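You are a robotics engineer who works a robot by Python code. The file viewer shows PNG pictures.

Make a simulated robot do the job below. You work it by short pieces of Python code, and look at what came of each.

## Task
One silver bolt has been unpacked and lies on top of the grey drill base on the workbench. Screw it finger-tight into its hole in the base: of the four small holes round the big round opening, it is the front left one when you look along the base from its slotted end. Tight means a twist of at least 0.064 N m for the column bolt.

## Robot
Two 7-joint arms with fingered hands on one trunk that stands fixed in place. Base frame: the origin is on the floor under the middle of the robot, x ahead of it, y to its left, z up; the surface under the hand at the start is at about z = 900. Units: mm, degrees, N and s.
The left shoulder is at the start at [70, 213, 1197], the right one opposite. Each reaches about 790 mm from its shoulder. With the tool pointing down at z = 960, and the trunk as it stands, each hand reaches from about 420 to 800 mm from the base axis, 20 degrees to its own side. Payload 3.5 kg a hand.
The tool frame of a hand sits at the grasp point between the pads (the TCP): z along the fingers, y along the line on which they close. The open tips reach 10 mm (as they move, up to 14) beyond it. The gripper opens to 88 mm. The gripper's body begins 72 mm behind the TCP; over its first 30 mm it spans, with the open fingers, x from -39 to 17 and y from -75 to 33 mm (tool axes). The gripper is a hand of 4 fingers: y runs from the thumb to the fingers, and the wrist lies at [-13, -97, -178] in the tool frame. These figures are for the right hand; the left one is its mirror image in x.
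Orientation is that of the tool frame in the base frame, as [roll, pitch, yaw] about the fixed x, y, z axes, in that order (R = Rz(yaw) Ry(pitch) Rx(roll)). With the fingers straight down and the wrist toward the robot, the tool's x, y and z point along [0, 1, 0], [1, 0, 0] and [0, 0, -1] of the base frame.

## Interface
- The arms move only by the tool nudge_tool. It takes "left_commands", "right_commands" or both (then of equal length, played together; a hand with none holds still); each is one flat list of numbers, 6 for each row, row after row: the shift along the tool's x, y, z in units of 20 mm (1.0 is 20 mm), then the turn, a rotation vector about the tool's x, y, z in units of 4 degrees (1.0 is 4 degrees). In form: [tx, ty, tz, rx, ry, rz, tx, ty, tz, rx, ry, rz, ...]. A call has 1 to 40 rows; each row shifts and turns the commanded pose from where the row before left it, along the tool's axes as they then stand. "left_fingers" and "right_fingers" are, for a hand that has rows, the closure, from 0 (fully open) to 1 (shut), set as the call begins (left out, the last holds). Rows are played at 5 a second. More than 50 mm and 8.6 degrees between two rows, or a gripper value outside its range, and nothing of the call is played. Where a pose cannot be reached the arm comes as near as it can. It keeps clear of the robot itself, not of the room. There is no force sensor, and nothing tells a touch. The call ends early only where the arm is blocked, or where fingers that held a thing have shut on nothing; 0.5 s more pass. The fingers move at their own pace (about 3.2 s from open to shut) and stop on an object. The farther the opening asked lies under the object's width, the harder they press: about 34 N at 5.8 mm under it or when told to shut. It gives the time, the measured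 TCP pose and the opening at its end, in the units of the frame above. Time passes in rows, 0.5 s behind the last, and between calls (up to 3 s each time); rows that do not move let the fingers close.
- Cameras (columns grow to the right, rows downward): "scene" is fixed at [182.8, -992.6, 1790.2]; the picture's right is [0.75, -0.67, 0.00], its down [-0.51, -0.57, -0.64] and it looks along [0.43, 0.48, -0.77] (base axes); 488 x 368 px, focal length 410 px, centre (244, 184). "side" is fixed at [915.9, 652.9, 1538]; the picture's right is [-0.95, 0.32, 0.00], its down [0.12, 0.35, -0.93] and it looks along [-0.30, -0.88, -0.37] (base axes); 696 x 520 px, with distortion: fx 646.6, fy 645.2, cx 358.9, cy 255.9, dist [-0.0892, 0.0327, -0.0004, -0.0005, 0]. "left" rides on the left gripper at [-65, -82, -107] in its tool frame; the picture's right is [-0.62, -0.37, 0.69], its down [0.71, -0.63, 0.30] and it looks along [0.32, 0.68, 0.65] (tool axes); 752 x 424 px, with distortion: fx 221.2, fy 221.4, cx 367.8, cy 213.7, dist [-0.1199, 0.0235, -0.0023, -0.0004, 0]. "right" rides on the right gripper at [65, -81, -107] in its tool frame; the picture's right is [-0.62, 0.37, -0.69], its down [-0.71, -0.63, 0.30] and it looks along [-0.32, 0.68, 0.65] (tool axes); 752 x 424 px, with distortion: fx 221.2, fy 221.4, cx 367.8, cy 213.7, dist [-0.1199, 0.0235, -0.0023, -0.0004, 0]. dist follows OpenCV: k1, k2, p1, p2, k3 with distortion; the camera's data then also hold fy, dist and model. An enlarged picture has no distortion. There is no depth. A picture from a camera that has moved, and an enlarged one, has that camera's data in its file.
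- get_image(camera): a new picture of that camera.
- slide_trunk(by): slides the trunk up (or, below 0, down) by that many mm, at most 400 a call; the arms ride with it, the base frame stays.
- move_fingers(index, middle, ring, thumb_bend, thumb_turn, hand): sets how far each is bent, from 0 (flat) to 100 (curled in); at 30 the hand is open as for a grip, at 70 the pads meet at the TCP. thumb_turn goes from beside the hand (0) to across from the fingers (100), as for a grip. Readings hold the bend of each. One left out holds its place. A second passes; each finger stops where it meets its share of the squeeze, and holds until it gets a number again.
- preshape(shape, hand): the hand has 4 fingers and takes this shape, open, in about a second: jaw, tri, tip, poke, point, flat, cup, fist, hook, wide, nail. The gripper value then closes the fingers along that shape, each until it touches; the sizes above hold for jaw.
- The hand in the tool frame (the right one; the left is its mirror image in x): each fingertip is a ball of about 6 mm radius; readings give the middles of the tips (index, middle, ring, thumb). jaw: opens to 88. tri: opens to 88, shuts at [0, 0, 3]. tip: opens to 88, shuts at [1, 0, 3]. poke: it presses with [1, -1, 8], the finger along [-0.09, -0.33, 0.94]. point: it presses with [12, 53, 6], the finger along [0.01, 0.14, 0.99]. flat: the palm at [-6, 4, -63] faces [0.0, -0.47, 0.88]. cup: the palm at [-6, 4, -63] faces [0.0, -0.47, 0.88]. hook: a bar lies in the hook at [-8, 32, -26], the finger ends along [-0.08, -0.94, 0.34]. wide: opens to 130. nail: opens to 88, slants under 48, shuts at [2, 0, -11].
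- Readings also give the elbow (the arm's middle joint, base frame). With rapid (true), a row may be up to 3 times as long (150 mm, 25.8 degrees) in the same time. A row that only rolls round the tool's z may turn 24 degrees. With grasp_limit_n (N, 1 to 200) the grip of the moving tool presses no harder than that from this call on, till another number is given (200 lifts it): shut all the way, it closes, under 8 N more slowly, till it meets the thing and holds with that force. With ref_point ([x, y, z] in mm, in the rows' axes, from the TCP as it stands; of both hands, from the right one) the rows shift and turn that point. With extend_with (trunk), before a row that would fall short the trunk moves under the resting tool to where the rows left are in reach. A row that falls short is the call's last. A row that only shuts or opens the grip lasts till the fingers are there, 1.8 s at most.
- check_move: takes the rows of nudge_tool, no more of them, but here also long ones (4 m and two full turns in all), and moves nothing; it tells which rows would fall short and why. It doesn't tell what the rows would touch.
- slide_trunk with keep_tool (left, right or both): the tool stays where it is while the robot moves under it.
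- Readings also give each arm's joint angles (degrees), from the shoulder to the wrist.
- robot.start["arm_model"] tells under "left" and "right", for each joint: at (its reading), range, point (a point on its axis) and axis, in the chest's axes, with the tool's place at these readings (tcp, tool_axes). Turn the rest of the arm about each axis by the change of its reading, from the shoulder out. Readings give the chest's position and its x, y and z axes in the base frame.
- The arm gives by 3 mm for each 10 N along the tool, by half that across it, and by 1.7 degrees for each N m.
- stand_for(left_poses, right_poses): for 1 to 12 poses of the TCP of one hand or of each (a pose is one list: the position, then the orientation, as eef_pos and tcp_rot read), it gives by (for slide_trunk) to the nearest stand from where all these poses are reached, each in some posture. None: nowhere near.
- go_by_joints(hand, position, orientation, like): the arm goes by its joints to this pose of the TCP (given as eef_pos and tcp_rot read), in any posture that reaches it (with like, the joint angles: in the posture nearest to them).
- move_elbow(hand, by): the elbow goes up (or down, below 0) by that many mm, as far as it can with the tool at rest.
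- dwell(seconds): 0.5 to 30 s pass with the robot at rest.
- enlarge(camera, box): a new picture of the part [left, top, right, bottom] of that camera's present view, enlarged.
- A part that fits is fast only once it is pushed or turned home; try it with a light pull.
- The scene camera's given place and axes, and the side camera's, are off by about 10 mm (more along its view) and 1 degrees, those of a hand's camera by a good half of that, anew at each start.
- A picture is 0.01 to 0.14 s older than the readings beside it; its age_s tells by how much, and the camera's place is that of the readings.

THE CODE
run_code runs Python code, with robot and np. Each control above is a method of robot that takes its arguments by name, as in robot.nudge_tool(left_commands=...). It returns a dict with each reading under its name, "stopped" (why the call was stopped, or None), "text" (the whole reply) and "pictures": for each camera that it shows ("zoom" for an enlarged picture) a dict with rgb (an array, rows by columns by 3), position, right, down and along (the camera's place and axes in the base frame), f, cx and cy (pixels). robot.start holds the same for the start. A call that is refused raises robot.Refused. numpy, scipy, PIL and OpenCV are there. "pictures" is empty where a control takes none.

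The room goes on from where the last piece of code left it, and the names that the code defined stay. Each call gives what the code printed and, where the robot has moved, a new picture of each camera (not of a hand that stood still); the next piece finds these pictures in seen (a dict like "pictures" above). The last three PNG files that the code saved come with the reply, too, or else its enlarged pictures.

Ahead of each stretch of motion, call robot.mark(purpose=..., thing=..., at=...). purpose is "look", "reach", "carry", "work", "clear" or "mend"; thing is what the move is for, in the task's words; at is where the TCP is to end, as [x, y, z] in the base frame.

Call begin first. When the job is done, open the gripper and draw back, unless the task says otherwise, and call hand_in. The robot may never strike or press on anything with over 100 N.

Request:
begin()

```text
The code runs in /workdir/runs/start0.
time: 0.0
left_eef_pos: [560.3, -33.8, 1212.2]
left_tcp_rot: [-179.9, 0.0, 90.1]
left_gripper_width: 87.7
left_shape: jaw
left_bend: [30.0, 30.0, 30.0, 30.0, 97.0]
left_fingertips: [[-4.9, 49.2, 1.2], [9.7, 49.8, 3.0], [22.3, 49.8, 0.3], [0.6, -50.2, 1.1]]
left_joint angles: [151.6, -12.9, 39.2, 73.8, 39.1, -37.0, 3.1]
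left_elbow: [223.9, 127.1, 1433.8]
right_eef_pos: [336.2, -451.1, 1203.4]
right_tcp_rot: [-179.9, 0.0, 90.1]
right_gripper_width: 87.6
right_shape: jaw
right_bend: [30.0, 30.0, 30.0, 30.0, 97.0]
right_fingertips: [[4.5, 49.8, 1.9], [-8.7, 50.2, 2.6], [-23.8, 50.0, 0.0], [0.1, -49.9, 0.1]]
right_joint angles: [161.8, -1.9, -83.0, 114.0, -69.4, -29.2, -25.4]
right_elbow: [166.5, -231.7, 1476.7]
trunk travel left (down, up): [-760.0, 80.0]
chest position: [3.2, -2.5, 1197.3]
chest axes: [[1.0, 0.0002, -0.0024], [-0.0002, 1.0, 0.0015], [0.0024, -0.0015, 1.0]]
at 0 s; pictures: scene, right, left, side
```

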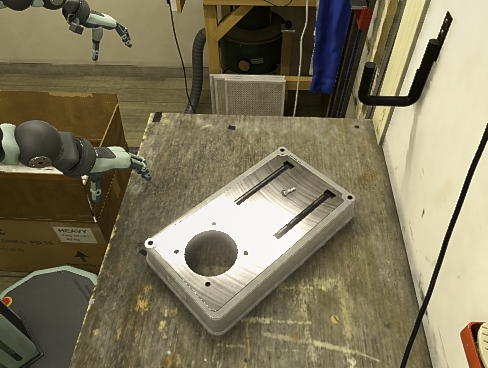

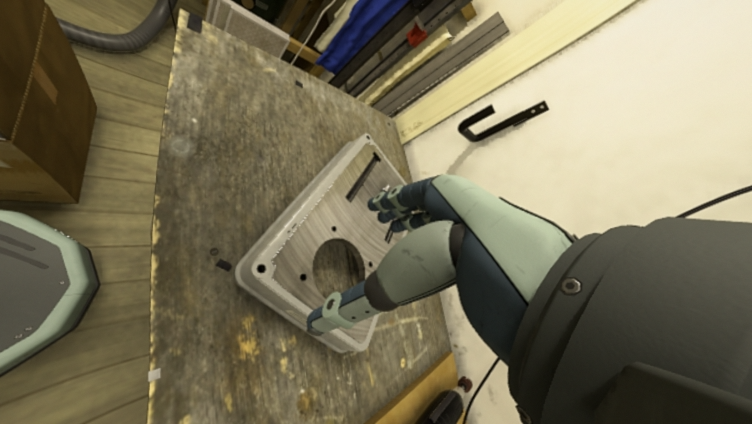

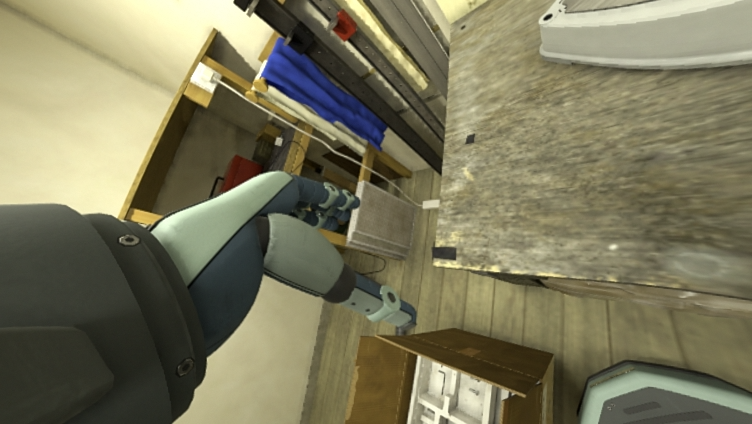

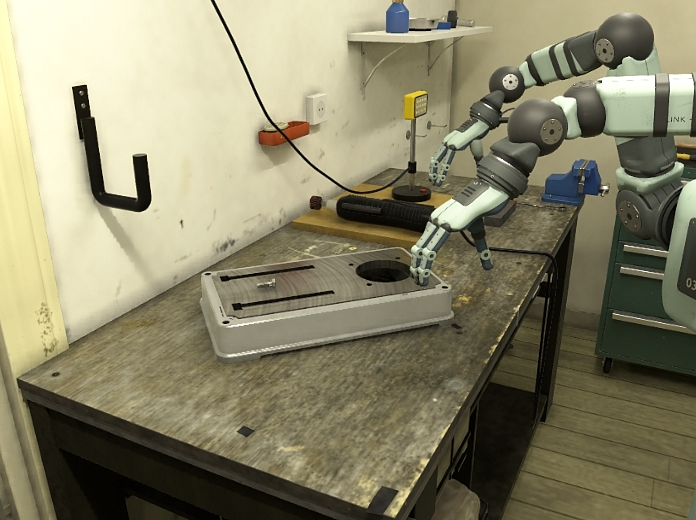

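```python
import cv2, json
from PIL import Image
print({k:(v if k not in('pictures','text') else '...') for k,v in robot.start.items()})
for k,p in robot.start['pictures'].items():
    print(k,{a:b for a,b in p.items() if a!='rgb'})
Z={}
def zoom(cam,box,name=None):
    r=robot.enlarge(camera=cam,box=box)
    p=r['pictures']['zoom']
    if name:
        Z[name]=p
        Image.fromarray(np.asarray(p['rgb']).astype(np.uint8)).save(name+'.png')
    print({a:b for a,b in p.items() if a!='rgb'},p['rgb'].shape)
    return p
zoom('scene',[250,160,330,220],'s_bolt')
zoom('side',[215,245,331,332],'d_bolt')
zoom('scene',[160,210,270,295],'s_hole')
```

```text
{'stopped': None, 'text': '...', 'time': 0.0, 'left_eef_pos': [560.3, -33.8, 1212.2], 'left_tcp_rot': [-179.9, 0.0, 90.1], 'left_gripper_width': 87.7, 'left_shape': 'jaw', 'left_bend': [30.0, 30.0, 30.0, 30.0, 97.0], 'left_fingertips': [[-4.9, 49.2, 1.2], [9.7, 49.8, 3.0], [22.3, 49.8, 0.3], [0.6, -50.2, 1.1]], 'left_joint angles': [151.6, -12.9, 39.2, 73.8, 39.1, -37.0, 3.1], 'left_elbow': [223.9, 127.1, 1433.8], 'right_eef_pos': [336.2, -451.1, 1203.4], 'right_tcp_rot': [-179.9, 0.0, 90.1], 'right_gripper_width': 87.6, 'right_shape': 'jaw', 'right_bend': [30.0, 30.0, 30.0, 30.0, 97.0], 'right_fingertips': [[4.5, 49.8, 1.9], [-8.7, 50.2, 2.6], [-23.8, 50.0, 0.0], [0.1, -49.9, 0.1]], 'right_joint angles': [161.8, -1.9, -83.0, 114.0, -69.4, -29.2, -25.4], 'right_elbow': [166.5, -231.7, 1476.7], 'trunk travel left (down, up)': [-760.0, 80.0], 'chest position': [3.2, -2.5, 1197.3], 'chest axes': [[1.0, 0.0002, -0.0024], [-0.0002, 1.0, 0.0015], [0.0024, -0.0015, 1.0]], 'pictures': '...', 'arm_model': {'left': {'at': [151.63, -12.92, 39.24, 73.84, 39.11, -37.01, 3.09], 'range': [[-66.0, 170.0], [-23.0, 147.0], [-147.0, 147.0], [2.0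, 144.0], [-84.0, 84.0], [-115.0, 115.0], [-172.0, 172.0]], 'point': [[67.1, 147.2, 0.1], [67.1, 214.7, 0.0], [107.9, 195.0, 76.1], [221.0, 131.2, 239.3], [388.3, -15.1, 215.8], [457.8, -17.4, 196.1], [491.0, -17.5, 152.3]], 'axis': [[0.0, -1.0, 0.0015], [-0.8811, 0.0007, 0.473], [-0.461, 0.2224, -0.8591], [0.6393, 0.7547, -0.1477], [0.2715, -0.0418, 0.9615], [-0.0422, -0.9986, -0.0314], [-0.6044, 0.0005, 0.7967]], 'slides': [False, False, False, False, False, False, False], 'tcp': [555.2, -30.2, 18.6], 'tool_axes': [[-0.0008, 1.0, -0.0012], [1.0, 0.0008, 0.0032], [0.0032, -0.0012, -1.0]]}, 'right': {'at': [161.82, -1.9, -82.96, 114.04, -69.37, -29.2, -25.41], 'range': [[-66.0, 170.0], [-23.0, 147.0], [-147.0, 147.0], [2.0, 144.0], [-84.0, 84.0], [-115.0, 115.0], [-172.0, 172.0]], 'point': [[67.1, -143.6, 0.5], [67.1, -211.1, 0.6], [94.5, -208.0, 84.8], [162.1, -229.6, 280.9], [169.5, -444.2, 219.1], [233.0, -459.4, 188.1], [266.2, -459.5, 144.2]], 'axis': [[0.0, -1.0, 0.0015], [0.9509, -0.0005, -0.3096], [0.3095, 0.0346, 0.9503], [0.9424, 0.1221, -0.3114], [-0.3343, 0.3724, -0.8658], [-0.3416, -0.904, -0.257], [0.6037, -0.0014, -0.7972]], 'slides': [False, False, False, False, False, False, False], 'tcp': [330.3, -447.1, 10.4], 'tool_axes': [[-0.0005, 1.0, -0.0022], [1.0, 0.0005, 0.0023], [0.0023, -0.0022, -1.0]]}}}
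scene {'position': array([ 182.8, -992.6, 1790.2]), 'right': array([ 0.7452, -0.6668,  0.    ]), 'down': array([-0.5121, -0.5722, -0.6406]), 'along': array([ 0.4272,  0.4774, -0.7679]), 'f': 410.0, 'cx': 244.0, 'cy': 184.0, 'age_s': 0.078}
right {'position': array([ 255.9, -386.5, 1310.2]), 'right': array([ 0.3712, -0.6198,  0.6914]), 'down': array([-0.629 , -0.7156, -0.3037]), 'along': array([ 0.683 , -0.3221, -0.6555]), 'f': 221.2, 'cx': 367.8, 'cy': 213.7, 'fy': 221.4, 'dist': array([-0.1199,  0.0235, -0.0023, -0.0004,  0.    ]), 'model': 'radial', 'age_s': 0.094}
left {'position': array([ 479.6,  -98.4, 1319.3]), 'right': array([-0.3693, -0.6178, -0.6942]), 'down': array([-0.6323,  0.7145, -0.2995]), 'along': array([ 0.6811,  0.3284, -0.6545]), 'f': 221.2, 'cx': 367.8, 'cy': 213.7, 'fy': 221.4, 'dist': array([-0.1199,  0.0235, -0.0023, -0.0004,  0.    ]), 'model': 'radial', 'age_s': 0.08}
side {'position': array([ 915.9,  652.9, 1538. ]), 'right': array([-0.9471,  0.3208,  0.    ]), 'down': array([ 0.1178,  0.3478, -0.9302]), 'along': array([-0.2984, -0.881 , -0.3672]), 'f': 646.6, 'cx': 358.9, 'cy': 255.9, 'fy': 645.2, 'dist': array([-0.0892,  0.0327, -0.0004, -0.0005,  0.    ]), 'model': 'radial', 'age_s': 0.098}
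{'position': array([ 182.8, -992.6, 1790.2]), 'right': array([ 0.7452, -0.6668,  0.    ]), 'down': array([-0.5121, -0.5722, -0.6406]), 'along': array([ 0.4272,  0.4774, -0.7679]), 'f': 2501.1, 'cx': -36.6, 'cy': 147.4, 'age_s': 0.078} (368, 488, 3)
{'position': array([ 915.9,  652.9, 1538. ]), 'right': array([-0.9471,  0.3208,  0.    ]), 'down': array([ 0.1178,  0.3478, -0.9302]), 'along': array([-0.2984, -0.881 , -0.3672]), 'f': 3814.1, 'cx': 857.0, 'cy': 64.6, 'age_s': 0.098} (517, 696, 3)
{'position': array([ 182.8, -992.6, 1790.2]), 'right': array([ 0.7452, -0.6668,  0.    ]), 'down': array([-0.5121, -0.5722, -0.6406]), 'along': array([ 0.4272,  0.4774, -0.7679]), 'f': 1775.2, 'cx': 369.6, 'cy': -112.6, 'age_s': 0.078} (368, 488, 3)
at 0 s; pictures: s_bolt.png, d_bolt.png, s_hole.png
```

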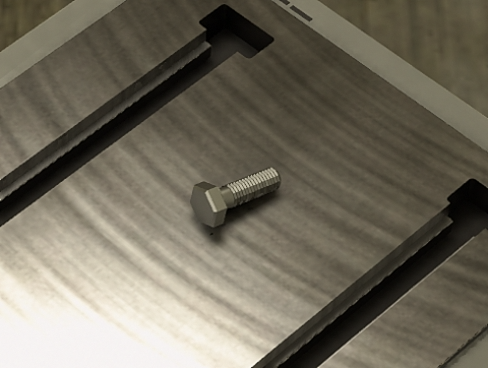

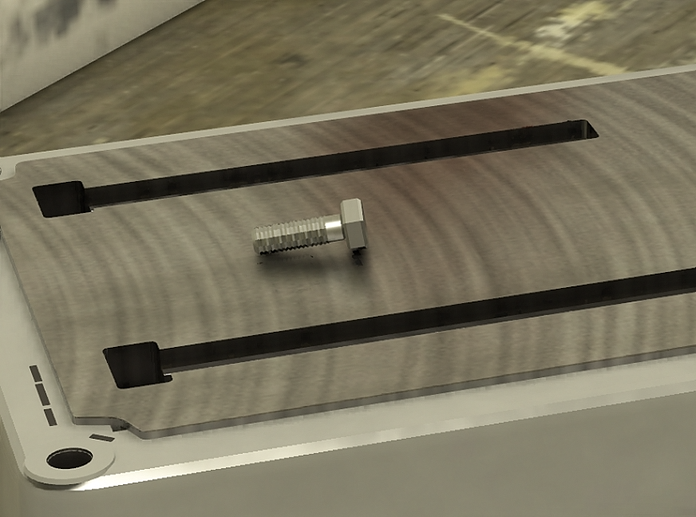

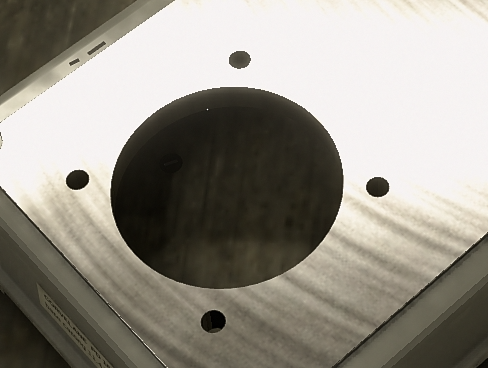

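```python
zoom('side',[330,235,460,332],'d_hole')
zoom('right',[225,115,425,365],'r_base')
zoom('scene',[135,135,365,345],'s_base')
```

```text
{'position': array([ 915.9,  652.9, 1538. ]), 'right': array([-0.9471,  0.3208,  0.    ]), 'down': array([ 0.1178,  0.3478, -0.9302]), 'along': array([-0.2984, -0.881 , -0.3672]), 'f': 3428.7, 'cx': 155.6, 'cy': 111.2, 'age_s': 0.098} (517, 696, 3)
{'position': array([ 255.9, -386.5, 1310.2]), 'right': array([ 0.3712, -0.6198,  0.6914]), 'down': array([-0.629 , -0.7156, -0.3037]), 'along': array([ 0.683 , -0.3221, -0.6555]), 'f': 337.4, 'cx': 450.9, 'cy': 161.1, 'age_s': 0.094} (421, 752, 3)
{'position': array([ 182.8, -992.6, 1790.2]), 'right': array([ 0.7452, -0.6668,  0.    ]), 'down': array([-0.5121, -0.5722, -0.6406]), 'along': array([ 0.4272,  0.4774, -0.7679]), 'f': 718.5, 'cx': 233.5, 'cy': 85.9, 'age_s': 0.078} (368, 488, 3)
at 0 s; pictures: d_hole.png, r_base.png, s_base.png
```

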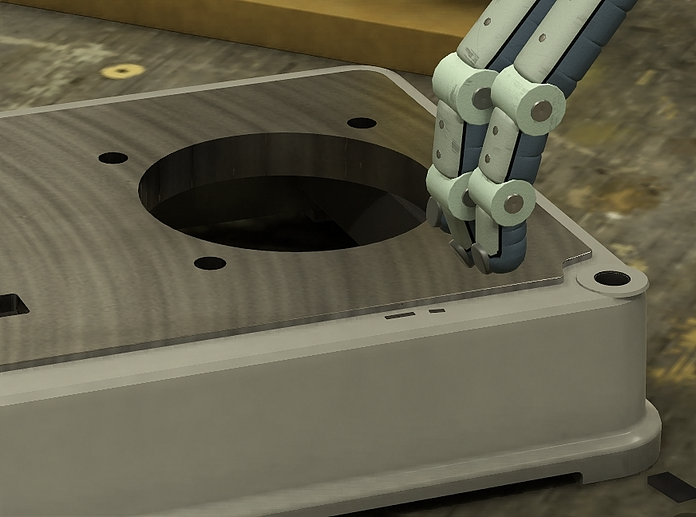

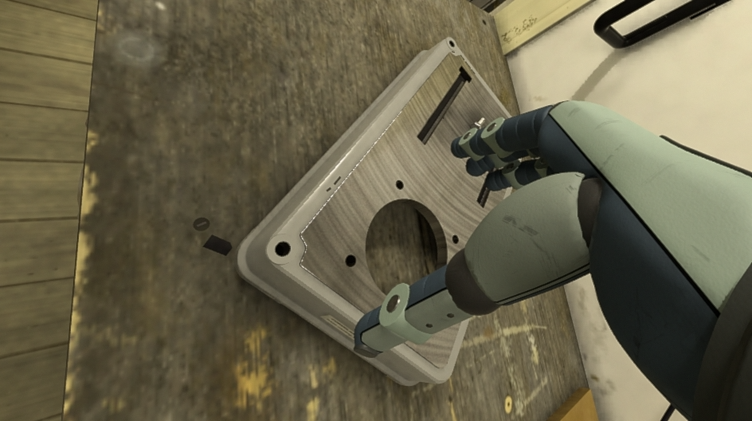

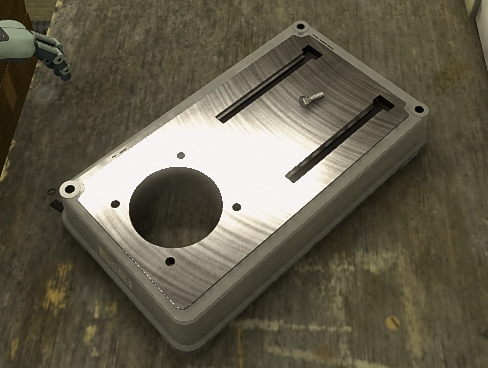

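```python
np.set_printoptions(precision=2,suppress=True)
def ray(p,uv):
    u,v=uv
    if p.get('dist') is not None:
        K=np.array([[p['f'],0,p['cx']],[0,p.get('fy',p['f']),p['cy']],[0,0,1.]])
        x,y=cv2.undistortPoints(np.array([[[u,v]]],float),K,np.array(p['dist'],float))[0,0]
    else:
        x=(u-p['cx'])/p['f'];y=(v-p['cy'])/p['f']
    d=np.array(p['along'])+x*np.array(p['right'])+y*np.array(p['down'])
    return np.array(p['position'],float),d/np.linalg.norm(d)
def tri(obs):
    A=np.zeros((3,3));b=np.zeros(3);R=[]
    for p,uv in obs:
        o,d=ray(p,uv);M=np.eye(3)-np.outer(d,d);A+=M;b+=M@o;R.append((o,M))
    X=np.linalg.solve(A,b)
    return X,np.array([np.linalg.norm(M@(X-o)) for o,M in R])
def onz(p,uv,z):
    o,d=ray(p,uv);return o+d*(z-o[2])/d[2]
def proj(p,X):
    d=np.array(X,float)-np.array(p['position'])
    c=np.array([d@p['right'],d@p['down'],d@p['along']]);x,y=c[0]/c[2],c[1]/c[2]
    if p.get('dist') is not None:
        k1,k2,p1,p2,k3=p['dist'];r2=x*x+y*y;s=1+k1*r2+k2*r2*r2+k3*r2**3
        x,y=x*s+2*p1*x*y+p2*(r2+2*x*x),y*s+p1*(r2+2*y*y)+2*p2*x*y
    return np.array([p['cx']+p['f']*x,p['cy']+p.get('fy',p['f'])*y])
F={'A':[('s_hole',(239.5,59.5)),('d_hole',(210,263)),('r_base',(399.5,185))],
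'B':[('s_hole',(377.5,187)),('d_hole',(113,157.5)),('r_base',(455.5,239.5))],
'C':[('s_hole',(213,321.5)),('d_hole',(361.5,122.5))],
'D':[('s_hole',(77.5,179.5)),('r_base',(350.5,261))],
'K1':[('s_base',(69,189)),('d_hole',(611.5,278)),('r_base',(283,249))],
'K2':[('s_base',(300.5,26.5)),('d_bolt',(69.5,459)),('r_base',(452,43.5))],
'head':[('s_bolt',(207,206)),('d_bolt',(363,223))],
'tip':[('s_bolt',(277,177.5)),('d_bolt',(255,239.5))]}
for k,o in F.items():
    X,e=tri([(Z[n],uv) for n,uv in o]);print(k,X,e)
```

```text
A [ 501.21 -517.3   975.62] [11.55  8.17 12.22]
B [ 504.83 -630.62  976.4 ] [10.08  8.94 12.45]
C [ 385.63 -644.12  980.95] [4.25 4.25]
D [ 397.75 -518.27  951.96] [3.42 3.42]
K1 [ 355.93 -458.69  973.66] [11.6   8.97 10.66]
K2 [ 807.55 -446.43  971.76] [14.1   6.58 14.58]
head [ 683.65 -582.64  985.95] [0.21 0.21]
tip [ 720.34 -589.28  981.47] [0.97 0.97]
at 0 s; pictures: none, as the robot has not moved
```

```python
from scipy.spatial.transform import Rotation as Rot
from scipy.optimize import least_squares
AM=robot.start['arm_model']['right']
q0=np.array(AM['at']);PT=np.array(AM['point']);AX=np.array(AM['axis']);AX/=np.linalg.norm(AX,axis=1)[:,None]
RNG=np.array(AM['range']);T0=np.array(AM['tcp']);R0=np.array(AM['tool_axes']).T
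CH=np.array(robot.start['chest position']);CA=np.array(robot.start['chest axes']).T
def fk(q,dz=0,full=False):
    R=np.eye(3);t=np.zeros(3);pts=[]
    for i in range(7):
        pts.append(R@PT[i]+t)
        Ri=Rot.from_rotvec(AX[i]*np.radians(q[i]-q0[i])).as_matrix()
        t=R@(PT[i]-Ri@PT[i])+t;R=R@Ri
    c=CH+[0,0,dz]
    p=CA@(R@T0+t)+c;Rt=CA@R@R0
    if full: return p,Rt,np.array([CA@x+c for x in pts])
    return p,Rt
def rpy2R(r): return Rot.from_euler('xyz',r,degrees=True).as_matrix()
def R2rpy(R): return Rot.from_matrix(R).as_euler('xyz',degrees=True)
def ik(p,R,qs,dz=0,w=0.02):
    def f(q):
        a,b=fk(q,dz);return np.r_[a-p,200*Rot.from_matrix(b@R.T).as_rotvec(),w*(q-qs)]
    s=least_squares(f,np.clip(qs,RNG[:,0]+2.1,RNG[:,1]-2.1),bounds=(RNG[:,0]+2,RNG[:,1]-2))
    return s.x,np.linalg.norm(s.fun[:3]),np.degrees(np.linalg.norm(s.fun[3:6])/200)
print(fk(q0,full=True))
for e in (2,10,20,30,40):
    q=q0.copy();q[3]=e;p,R,P=fk(q,full=True);print(e,np.linalg.norm(P[5]-P[1]))
RD=np.array([[0,1,0],[1,0,0],[0,0,-1.]]).T
def Rz(a): return Rot.from_euler('z',a,degrees=True).as_matrix()
def Ry(a): return Rot.from_euler('y',a,degrees=True).as_matrix()
def Rx(a): return Rot.from_euler('x',a,degrees=True).as_matrix()
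def sf(p,R):
    try:
        r=robot.stand_for(right_poses=[list(map(float,p))+list(map(float,R2rpy(R)))]);return r['text']
    except Exception as e: return str(e)
print(sf([752,-274,960],Rz(-10)@RD))
for yaw in range(-130,60,15):
    R=Rz(yaw)@RD;q,e1,e2=ik(np.array([505,-630,1000.]),R,q0)
    print(yaw,q.round(),round(e1,1),round(e2,1),sf([505,-630,1000],R))
```

```text
(array([ 333.61, -449.55, 1206.24]), array([[-0.,  1., -0.],
       [ 1.,  0., -0.],
       [-0., -0., -1.]]), array([[  70.33, -146.09, 1197.42],
       [  70.34, -213.59, 1197.42],
       [  97.95, -210.61, 1281.56],
       [ 166.02, -232.49, 1477.47],
       [ 173.31, -446.99, 1415.33],
       [ 236.74, -462.14, 1384.15],
       [ 269.84, -462.16, 1340.17]]))
2 547.2934693610259
10 549.3488280607639
20 548.2400982704497
30 543.0547507072328
40 533.8350340957768
by: None
-130 [ 96.  29. -40.  18.   2. -83.  94.] 0.2 0.1 by: None
-115 [107.  20. -44.  45.   0. -60.  83.] 0.0 0.0 by: None
-100 [112.  17. -48.  58.  -5. -44.  74.] 0.0 0.0 by: 0.0
-85 [115.  15. -50.  66. -11. -30.  63.] 0.0 0.0 by: 0.0
-70 [118.  17. -52.  71. -16. -19.  49.] 0.0 0.0 by: 0.0
-55 [121.  20. -52.  73. -22. -12.  34.] 0.0 0.0 by: 0.0
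-40 [123.  26. -52.  71. -30.  -9.  18.] 0.0 0.0 by: 0.0
-25 [124.  33. -50.  65. -38. -11.   4.] 0.0 0.0 by: 0.0
-10 [124.  41. -45.  55. -45. -19.  -9.] 0.0 0.0 by: 0.0
5 [121.  53. -27.  42. -44. -37. -26.] 0.1 0.0 by: 0.0
20 [112.  60.   6.  30. -24. -61. -56.] 0.1 0.0 by: None
35 [ 95.  57.  33.  12.  -0. -80. -89.] 5.9 1.7 by: None
50 [  95.   56.   32.   11.   -0.  -85. -102.] 18.2 5.3 by: None
at 0 s; pictures: scene, side
```

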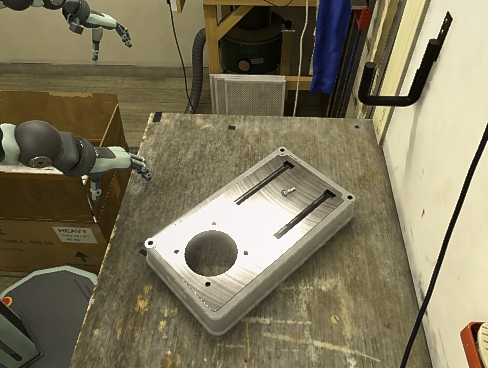

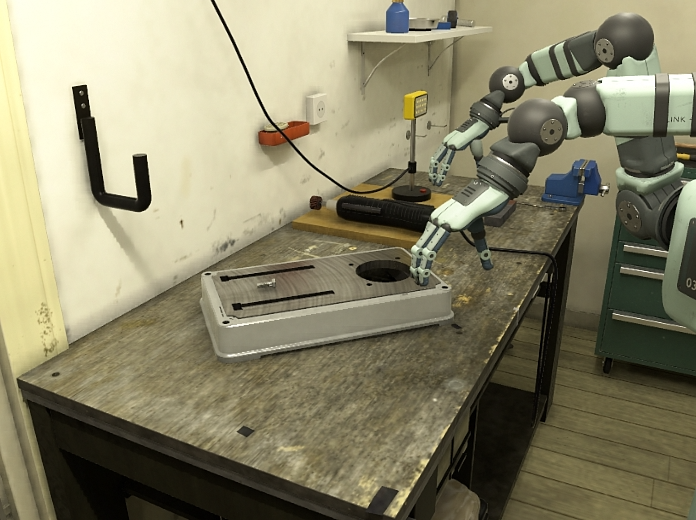

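```python
zoom('scene',[75,135,165,203],'s_rh')
zoom('scene',[65,0,155,68],'s_lh')
zoom('side',[395,195,511,292],'d_lh')
```

```text
{'position': array([ 182.8, -992.6, 1790.2]), 'right': array([ 0.75, -0.67,  0.  ]), 'down': array([-0.51, -0.57, -0.64]), 'along': array([ 0.43,  0.48, -0.77]), 'f': 2218.9, 'cx': 915.1, 'cy': 265.2, 'age_s': 0.078} (368, 488, 3)
{'position': array([ 182.8, -992.6, 1790.2]), 'right': array([ 0.75, -0.67,  0.  ]), 'down': array([-0.51, -0.57, -0.64]), 'along': array([ 0.43,  0.48, -0.77]), 'f': 2218.9, 'cx': 969.2, 'cy': 995.8, 'age_s': 0.078} (368, 488, 3)
{'position': array([ 915.9,  652.9, 1538. ]), 'right': array([-0.95,  0.32,  0.  ]), 'down': array([ 0.12,  0.35, -0.93]), 'along': array([-0.3 , -0.88, -0.37]), 'f': 3419.7, 'cx': -152.1, 'cy': 324.4, 'age_s': 0.098} (517, 696, 3)
at 0 s; pictures: s_rh.png, s_lh.png, d_lh.png
```

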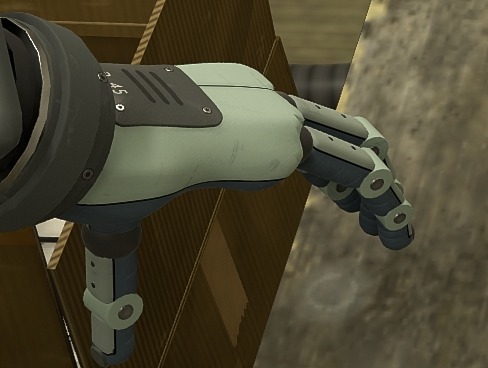

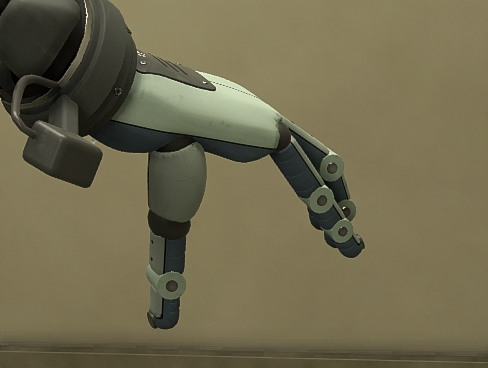

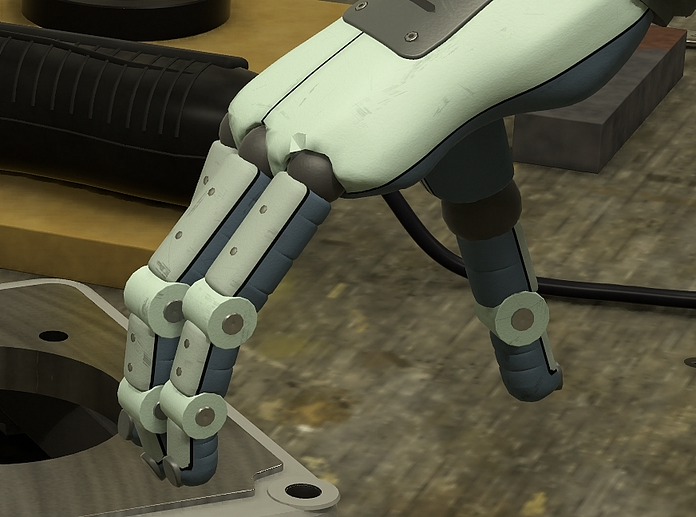

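```python
zoom('side',[410,110,526,197],'d_rh')
zoom('right',[280,165,480,345],'r_f')
def up(name,box,s=4,out=None,pts=None):
    im=Image.fromarray(np.asarray(Z[name]['rgb']).astype(np.uint8)).crop(box)
    im=im.resize((im.width*s,im.height*s),Image.BICUBIC)
    a=np.array(im)
    if pts is not None:
        for u,v in pts:
            cv2.circle(a,(int(round((u-box[0]+.5)*s)),int(round((v-box[1]+.5)*s))),2,(255,0,0),-1)
    if out: Image.fromarray(a).save(out)
    return a
a=up('s_bolt',(175,145,295,245),5);b=up('d_bolt',(245,180,385,280),5)
Image.fromarray(np.hstack([a,b])).save('bolt_up.png')
```

```text
{'position': array([ 915.9,  652.9, 1538. ]), 'right': array([-0.95,  0.32,  0.  ]), 'down': array([ 0.12,  0.35, -0.93]), 'along': array([-0.3 , -0.88, -0.37]), 'f': 3777.2, 'cx': -294.7, 'cy': 862.6, 'age_s': 0.098} (517, 696, 3)
{'position': array([ 255.9, -386.5, 1310.2]), 'right': array([ 0.37, -0.62,  0.69]), 'down': array([-0.63, -0.72, -0.3 ]), 'along': array([ 0.68, -0.32, -0.66]), 'f': 482.2, 'cx': 345.5, 'cy': 109.6, 'age_s': 0.094} (421, 752, 3)
at 0 s; pictures: d_rh.png, r_f.png, bolt_up.png
```

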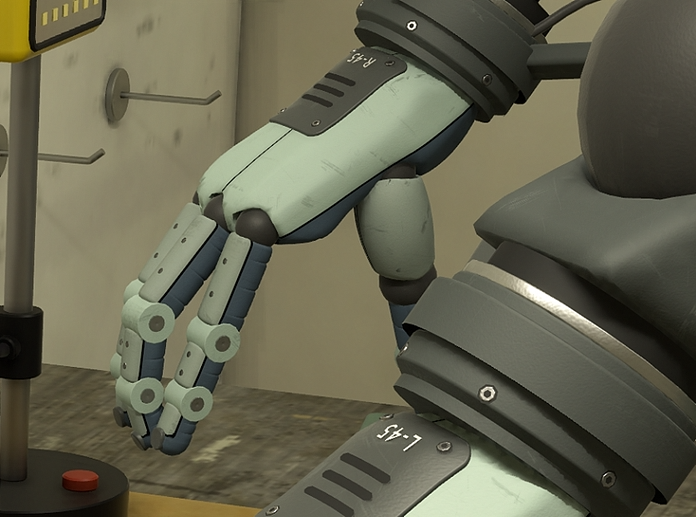

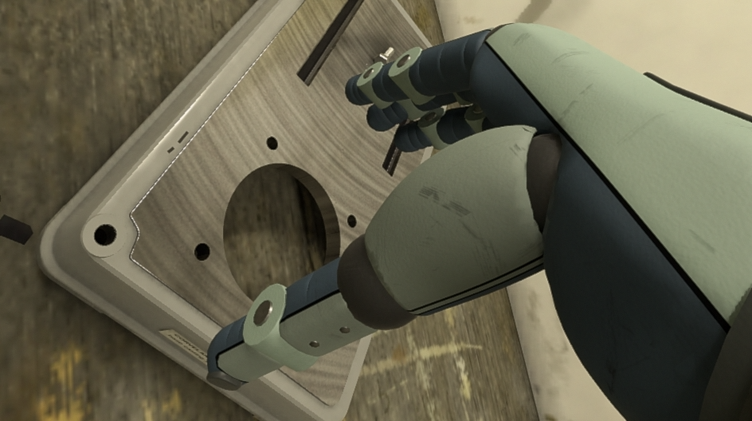

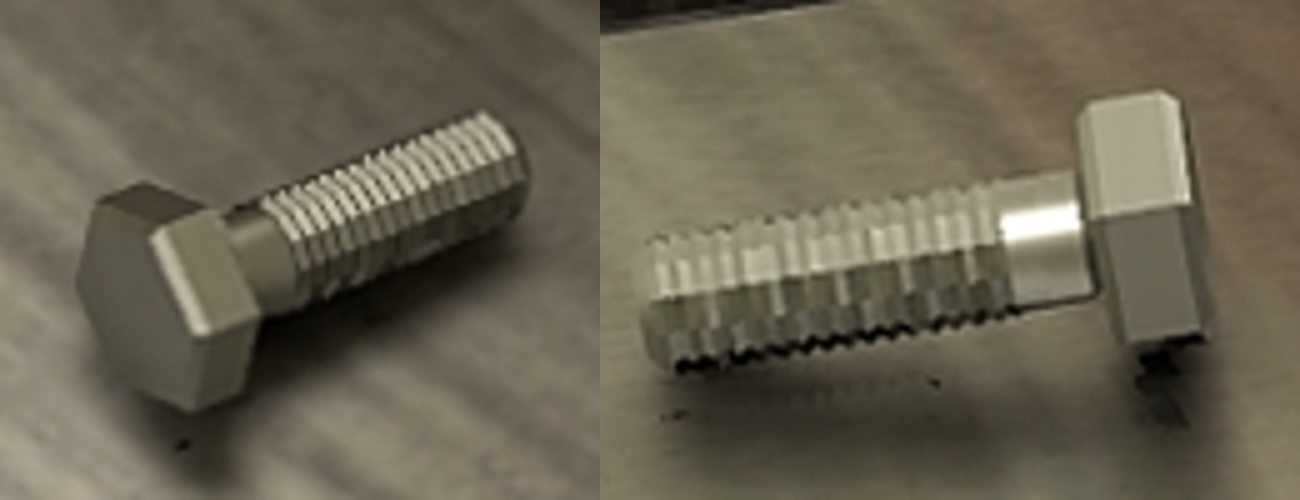

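```python
S0=robot.start
def tipw(r,hand,i):
    return np.array(r[hand+'_eef_pos'])+rpy2R(r[hand+'_tcp_rot'])@np.array(r[hand+'_fingertips'][i])
for n in ('scene','side','right','left'): Z[{'scene':'s','side':'d','right':'r','left':'l'}[n]+'_0']=S0['pictures'][n]
def blob(name,uv,r=14,frac=0.5):
    g=np.asarray(Z[name]['rgb']).astype(float).mean(2);u,v=int(round(uv[0])),int(round(uv[1]))
    u0=max(u-r,0);v0=max(v-r,0)
    w=g[v0:v+r+1,u0:u+r+1];lo=g[v-1:v+2,u-1:u+2].mean();hi=np.median(np.r_[w[0],w[-1],w[:,0],w[:,-1]])
    m=(w<lo+frac*(hi-lo)).astype(np.uint8);n,l=cv2.connectedComponents(m);m=(l==l[v-v0,u-u0]).astype(np.uint8)
    c,_=cv2.findContours(m,cv2.RETR_EXTERNAL,cv2.CHAIN_APPROX_NONE);h=cv2.convexHull(c[0]);M=cv2.moments(h)
    return (M['m10']/M['m00']+u0,M['m01']/M['m00']+v0)
F['A'].append(('r_f',(272,143.5)));F['B'].append(('r_f',(351.5,221)));F['D'].append(('r_f',(202,251.5)));F['K1'].append(('r_f',(105,235)))
F['M1']=[('s_0',(231.5,127.5)),('d_0',(244.5,431)),('r_0',(299,84.5)),('l_0',(470,139))]
F['K2'].append(('l_0',(548,18.5)))
F['K3']=[('s_base',(419.5,109.5)),('d_0',(207.5,274))]
KN=[('d_lh',(192,462),tipw(S0,'left',2)),('d_lh',(528,376),tipw(S0,'left',3)),('d_rh',(173,437),tipw(S0,'right',0)),
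('s_rh',(396,233),tipw(S0,'right',2)),('s_rh',(115,349),tipw(S0,'right',3)),('s_lh',(350,246),tipw(S0,'left',0)),('s_lh',(166,316),tipw(S0,'left',3)),
('r_f',(362,90),tipw(S0,'right',0)),('r_f',(383,115),tipw(S0,'right',1)),('r_f',(235,355),tipw(S0,'right',3))]
CC={k:np.zeros(6) for k in 'sdrl'}
def cor(p,c):
    A=np.array([p['right'],p['down'],p['along']]).T
    U,_,Vt=np.linalg.svd(A);A=U@Vt
    B=A@Rot.from_rotvec(np.radians(c[3:])).as_matrix()
    q=dict(p);q['position']=np.array(p['position'])+A@c[:3];q['right'],q['down'],q['along']=B.T;return q
def C(name): return cor(Z[name],CC[name[0]])
PLANE=['A','B','C','D']
def bundle(verbose=True):
    global CC,PX
    keys=list(F);X0=np.concatenate([tri([(C(n),uv) for n,uv in F[k]])[0] for k in keys])
    def f(x,rep=False):
        cc={k:x[6*i:6*i+6] for i,k in enumerate('sdrl')};P={k:x[24+3*i:27+3*i] for i,k in enumerate(keys)}
        r=[];cache={}
        def cam(n):
            if n not in cache: cache[n]=cor(Z[n],cc[n[0]])
            return cache[n]
        for k in 'sd': r+=list(cc[k]/[7,7,12,.7,.7,.7])
        for k in 'rl': r+=list(cc[k]/[4,4,6,.4,.4,.4])
        for k in keys:
            for n,uv in F[k]:
                p=cam(n);d=np.linalg.norm(P[k]-p['position']);e=(proj(p,P[k])-uv)*d/p['f']
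                s=np.hypot(0.6*d/p['f'],0.3 if n[0] in 'sd' else np.hypot(.4,d*.0015))
                r+=list(e/s)
                if rep: print(k,n,e,end=' | ')
            if rep: print(P[k])
        for n,uv,X in KN:
            p=cam(n);d=np.linalg.norm(X-p['position']);e=(proj(p,X)-uv)*d/p['f'];r+=list(e/1.0)
            if rep: print('kn',n,e)
        z=np.array([P[k][2] for k in PLANE]);r+=list((z-z.mean())/.2)
        z=np.array([P[k][2] for k in ('K1','K2','K3')]);r+=list((z-z.mean())/.2)
        return np.array(r)
    s=least_squares(f,np.r_[np.concatenate([CC[k] for k in 'sdrl']),X0],loss='soft_l1')
    if verbose: f(s.x,True)
    CC={k:s.x[6*i:6*i+6] for i,k in enumerate('sdrl')};PX={k:s.x[24+3*i:27+3*i] for i,k in enumerate(keys)}
    print(CC)
bundle()
```

```text
A s_hole [0.07 0.08] | A d_hole [0.08 0.02] | A r_base [ 0.09 -0.4 ] | A r_f [ 0.13 -0.16] | [ 504.92 -508.42  977.34]
B s_hole [ 0.17 -0.13] | B d_hole [0.22 0.11] | B r_base [ 0.1  -0.25] | B r_f [0.67 0.4 ] | [ 508.2  -622.32  977.33]
C s_hole [ 0.12 -0.02] | C d_hole [0.1  0.04] | [ 393.94 -625.81  977.35]
D s_hole [-0.06 -0.01] | D r_base [ 0.11 -0.42] | D r_f [0.12 0.28] | [ 390.86 -511.81  977.33]
K1 s_base [0.64 0.22] | K1 d_hole [-0.09 -0.14] | K1 r_base [-0.77 -0.14] | K1 r_f [-0.36  0.02] | [ 358.75 -450.16  975.24]
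K2 s_base [ 0.27 -0.26] | K2 d_bolt [0.01 0.06] | K2 r_base [-0.94  0.45] | K2 l_0 [ 0.1  -0.53] | [ 812.67 -436.03  975.26]
head s_bolt [-0.56  0.21] | head d_bolt [-0.52 -0.12] | [ 693.7  -559.41  986.62]
tip s_bolt [-0.02  0.01] | tip d_bolt [-0.02 -0.01] | [ 730.29 -566.09  982.52]
M1 s_0 [1.92 0.07] | M1 d_0 [ 0.42 -0.01] | M1 r_0 [ 1.5  -0.17] | M1 l_0 [-0.35  1.  ] | [ 821.72 -199.93  900.65]
K3 s_base [ 0.17 -0.28] | K3 d_0 [ 0.5 -0.3] | [ 819.82 -675.95  975.23]
kn d_lh [ 0.09 -0.22]
kn d_lh [0.01 0.03]
kn d_rh [-0.29  0.72]
kn s_rh [0.16 1.73]
kn s_rh [-0.76 -2.03]
kn s_lh [ 0.46 -0.13]
kn s_lh [-0.76 -0.39]
kn r_f [0.18 0.48]
kn r_f [-0.31  0.25]
kn r_f [ 0.58 -0.25]
{'s': array([  1.32,   0.34, -10.48,   1.08,  -0.62,  -0.02]), 'd': array([-1.8 , -1.96,  0.85, -0.48, -0.13, -0.13]), 'r': array([ 3.83,  0.57, -4.11, -0.17, -0.02,  0.28]), 'l': array([-1.37,  1.82, -2.85, -0.06, -0.01, -0.01])}
at 0 s; pictures: none, as the robot has not moved
```

```python
G=np.array([697,-560,987.])
def Rg(a,yaw=-100.4,roll=0): return Rz(yaw)@RD@Rx(roll)@Ry(a)
print(Rg(40))
for a in (30,35,40,45,50,55,60):
    best=None
    for dz in (0,-40,-80,-120):
        q,e1,e2=ik(G,Rg(a),np.array([100,20,-45,40,0,-20,60.]),dz)
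        print(a,dz,q.round(),round(e1,1),round(e2,1))
    print('   ',sf(G,Rg(a)))
zoom('scene',[205,222,286,283],'s_holeB')
zoom('side',[300,225,416,312],'d_holeB')
```

```text
[[ 0.75 -0.18  0.63]
 [-0.14 -0.98 -0.12]
 [ 0.64  0.   -0.77]]
30 0 [ 88.  20. -37.  11.   0. -47. 102.] 3.2 0.7
30 -40 [ 92.  20. -37.  12.   0. -51.  99.] 1.3 0.3
30 -80 [ 97.  20. -37.  12.   1. -54.  96.] 1.2 0.3
30 -120 [101.  20. -38.  11.   0. -57.  94.] 2.6 0.6
    by: None
35 0 [ 94.  16. -28.  25.  13. -35.  92.] 0.0 0.0
35 -40 [100.  15. -28.  30.  14. -36.  89.] 0.0 0.0
35 -80 [105.  15. -29.  31.  13. -38.  87.] 0.0 0.0
35 -120 [108.  15. -31.  29.  12. -43.  85.] 0.0 0.0
    by: None
40 0 [ 98.  15. -25.  36.  16. -24.  92.] 0.0 0.0
40 -40 [104.  14. -26.  40.  16. -25.  90.] 0.0 0.0
40 -80 [108.  13. -27.  41.  15. -28.  89.] 0.0 0.0
40 -120 [112.  13. -29.  40.  15. -32.  87.] 0.0 0.0
    by: None
45 0 [100.  14. -23.  42.  18. -15.  95.] 0.0 0.0
45 -40 [106.  13. -24.  46.  17. -17.  93.] 0.0 0.0
45 -80 [111.  13. -26.  48.  16. -19.  91.] 0.0 0.0
45 -120 [115.  12. -27.  48.  16. -23.  90.] 0.0 0.0
    by: -100.0
50 0 [101.  14. -21.  47.  19.  -7.  97.] 0.0 0.0
50 -40 [107.  13. -23.  51.  18.  -9.  96.] 0.0 0.0
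50 -80 [112.  12. -25.  53.  17. -11.  94.] 0.0 0.0
50 -120 [116.  12. -26.  53.  17. -15.  93.] 0.0 0.0
    by: -100.0
55 0 [101.  14. -20.  50.  21.  -0. 100.] 0.0 0.0
55 -40 [107.  13. -22.  54.  20.  -1.  99.] 0.0 0.0
55 -80 [112.  12. -24.  56.  19.  -4.  97.] 0.0 0.0
55 -120 [117.  12. -25.  57.  18.  -7.  96.] 0.0 0.0
    by: -100.0
60 0 [100.  15. -18.  52.  23.   6. 103.] 0.0 0.0
60 -40 [107.  14. -20.  56.  22.   5. 102.] 0.0 0.0
60 -80 [112.  13. -22.  59.  21.   3. 101.] 0.0 0.0
60 -120 [117.  12. -24.  61.  19.  -0.  99.] 0.0 0.0
    by: -100.0
{'position': array([ 182.8, -992.6, 1790.2]), 'right': array([ 0.75, -0.67,  0.  ]), 'down': array([-0.51, -0.57, -0.64]), 'along': array([ 0.43,  0.48, -0.77]), 'f': 2470.3, 'cx': 235.0, 'cy': -228.7, 'age_s': 0.078} (368, 488, 3)
{'position': array([ 915.9,  652.9, 1538. ]), 'right': array([-0.95,  0.32,  0.  ]), 'down': array([ 0.12,  0.35, -0.93]), 'along': array([-0.3 , -0.88, -0.37]), 'f': 3829.0, 'cx': 353.2, 'cy': 183.6, 'age_s': 0.098} (517, 696, 3)
at 0 s; pictures: scene, side, s_holeB.png, d_holeB.png
```

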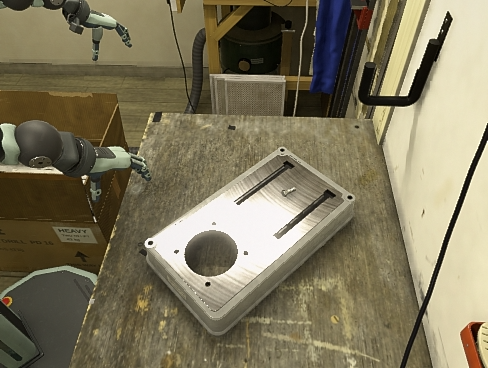

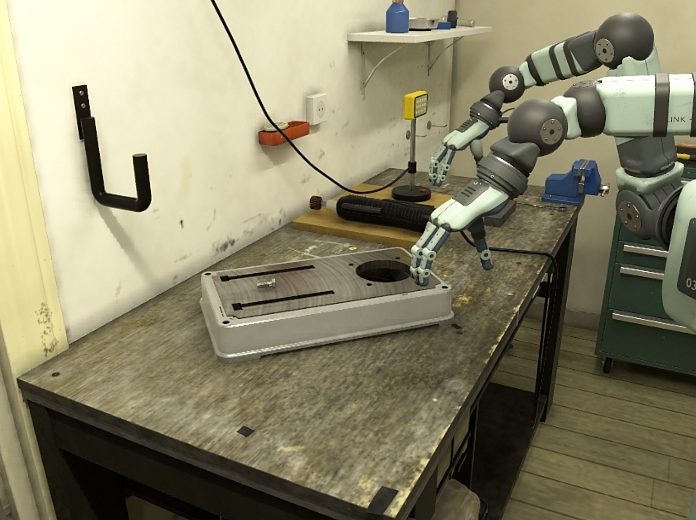

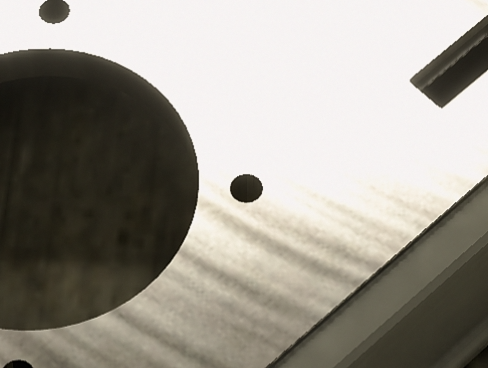

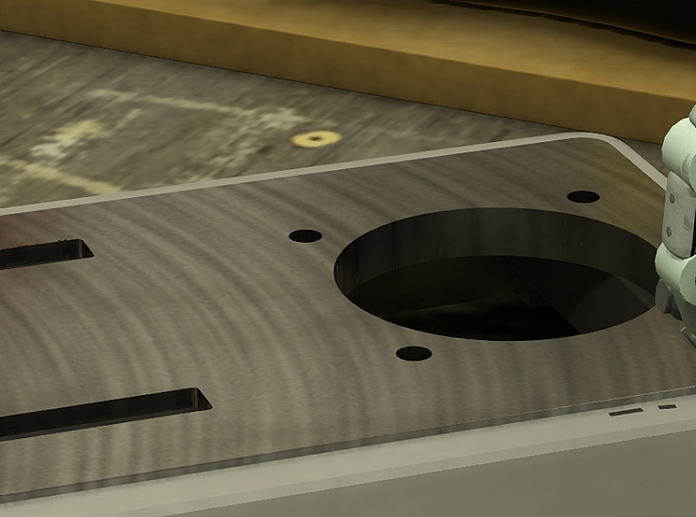

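```python
robot.mark(purpose='reach',thing='silver bolt',at=[696,-560,989])
LAST=robot.preshape(shape='tip',hand='right')
print(LAST['text'])
def zoom(cam,box,name=None,save=True):
    r=robot.enlarge(camera=cam,box=[int(round(b)) for b in box])
    p=r['pictures']['zoom']
    if name:
        Z[name]=p
        if save: Image.fromarray(np.asarray(p['rgb']).astype(np.uint8)).save(name+'.png')
    return p
zoom('side',[410,110,526,197],'d_rh1');zoom('scene',[75,135,165,203],'s_rh1');zoom('right',[280,165,480,345],'r_f1');
```

```text
time: 0.9
left_eef_pos: [560.1, -33.9, 1212.6]
left_tcp_rot: [-179.9, -0.1, 90.0]
left_gripper_width: 87.7
left_shape: jaw
left_bend: [30.0, 30.0, 30.0, 30.0, 97.0]
left_fingertips: [[-4.9, 49.2, 1.2], [9.7, 49.8, 3.0], [22.3, 49.8, 0.3], [0.6, -50.2, 1.1]]
left_joint angles: [151.7, -13.0, 39.2, 73.7, 39.1, -37.2, 3.0]
left_elbow: [223.9, 127.1, 1433.8]
right_eef_pos: [335.8, -451.1, 1203.5]
right_tcp_rot: [-179.8, -0.1, 90.1]
right_gripper_width: 88.1
right_shape: tip
right_bend: [31.0, 90.0, 93.0, 33.0, 97.0]
right_fingertips: [[0.7, 49.4, 1.3], [-6.9, -2.8, -36.7], [-20.4, -5.9, -44.0], [0.1, -49.9, 0.1]]
right_joint angles: [161.9, -1.9, -83.0, 114.0, -69.4, -29.3, -25.3]
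right_elbow: [166.5, -231.7, 1476.7]
trunk travel left (down, up): [-760.0, 80.0]
chest position: [3.1, -2.5, 1197.3]
chest axes: [[1.0, 0.0, -0.0024], [0.0, 1.0, 0.0015], [0.0024, -0.0015, 1.0]]
at 1 s; pictures: scene, side, d_rh1.png, s_rh1.png, r_f1.png
```

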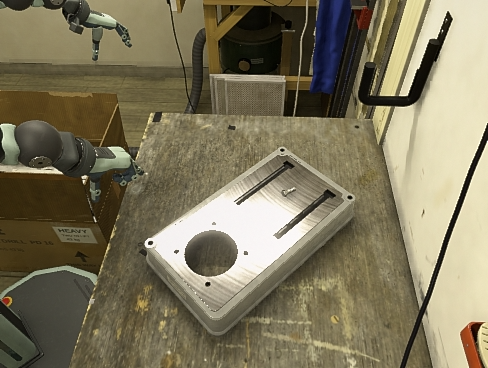

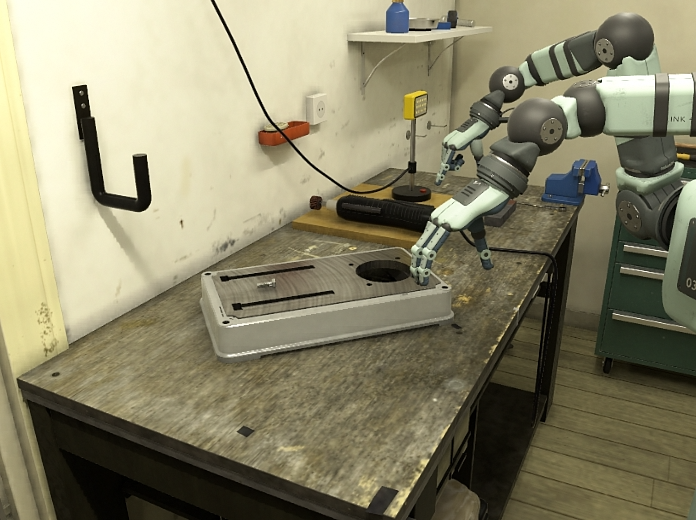

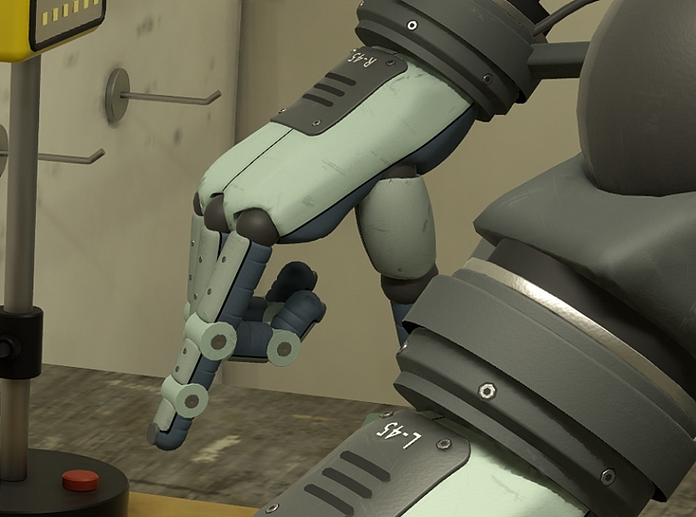

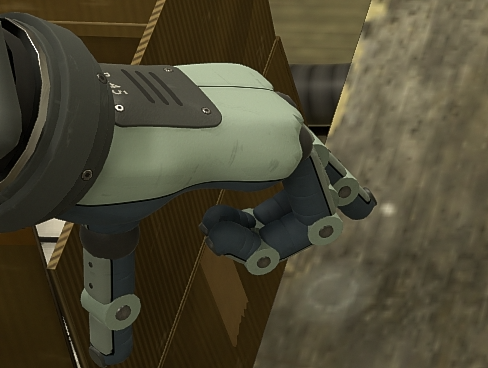

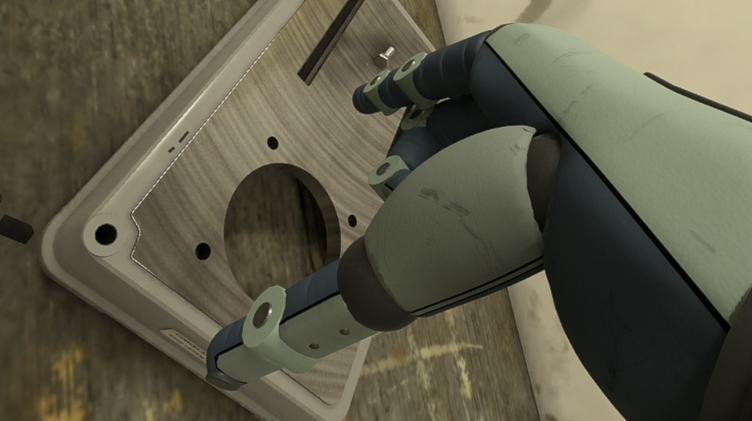

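```python
def pose(r=None):
    r=r or LAST
    return np.array(r['right_eef_pos'],float),rpy2R(r['right_tcp_rot'])
p,R=pose()
for uv,x in (((326,231),-33),((263,262),-29)):
    o,d=ray(C('s_rh1'),uv);o=R.T@(o-p);d=R.T@d;print(o+d*(x-o[0])/d[0])
def rows_from(poses,start=None):
    p,R=start or pose();out=[]
    for p2,R2 in poses:
        out+=list(R.T@(p2-p)/20)+list(np.degrees(Rot.from_matrix(R.T@R2).as_rotvec())/4);p,R=p2,R2
    return [float(x) for x in out]
def ease(n):
    w=np.minimum(np.minimum(np.arange(n)+.6,n-np.arange(n)-.4),2.5);return np.cumsum(w)/w.sum()
def line(a,b,n,e=True):
    rv=Rot.from_matrix(a[1].T@b[1]).as_rotvec()
    return [(a[0]+(b[0]-a[0])*s,a[1]@Rot.from_rotvec(rv*s).as_matrix()) for s in (ease(n) if e else np.arange(1,n+1)/n)]
A_=44
RG=Rg(A_)
Hc=PX['head']+(PX['tip']-PX['head'])*3.4/37.4
PG=Hc-RG@np.array([.5,0,3])
print(Hc,PG)
pre=(PG+[-8,1.5,32],RG)
path=line(pose(),pre,18)
print(robot.check_move(right_commands=rows_from(path+line(pre,(PG,RG),4)))['text'])
HB=PX['B']
for yaw in range(-75,90,15):
    Ri=Rz(yaw)@RD@Ry(-40);pp=HB+[0,0,35]
    q,e1,e2=ik(pp,Ri,np.array([120,30,-50,70,-30,0,20.]));print(yaw,q.round(),round(e1,1),sf(pp,Ri))
```

```text
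[-33.    22.92 -31.71]
[-29.     0.18 -29.54]
[ 697.02 -560.02  986.25] [ 694.62 -559.58  988.06]
every row is in reach
right fingertips at the last pose, as now bent (base frame): [[686.0, -607.0, 989.0], [665.0, -550.0, 1012.0], [650.0, -544.0, 1008.0], [704.0, -510.0, 990.0]]
-75 [ 92.  22. -54.  19.  -3. -75.  39.] 0.1 by: None
-60 [101.   8. -60.  52.  -8. -46.  34.] 0.0 by: 0.0
-45 [105.   2. -61.  69.  -9. -25.  23.] 0.0 by: 0.0
-30 [108.   1. -60.  79. -12.  -6.  11.] 0.0 by: 0.0
-15 [111.   3. -61.  86. -20.   9.  -4.] 0.0 by: 0.0
0 [113.   8. -64.  88. -33.  20. -21.] 0.0 by: 0.0
15 [114.  16. -66.  84. -50.  24. -41.] 0.0 by: 0.0
30 [116.  26. -66.  75. -64.  21. -58.] 0.0 by: 0.0
45 [115.  38. -63.  59. -75.  13. -67.] 0.0 by: 0.0
60 [104.  57. -42.  22. -82.  -7. -63.] 0.0 by: 0.0
75 [ 104.   69.   26.   32.  -38.  -69. -117.] 0.1 by: None
at 1 s; pictures: scene, side
```

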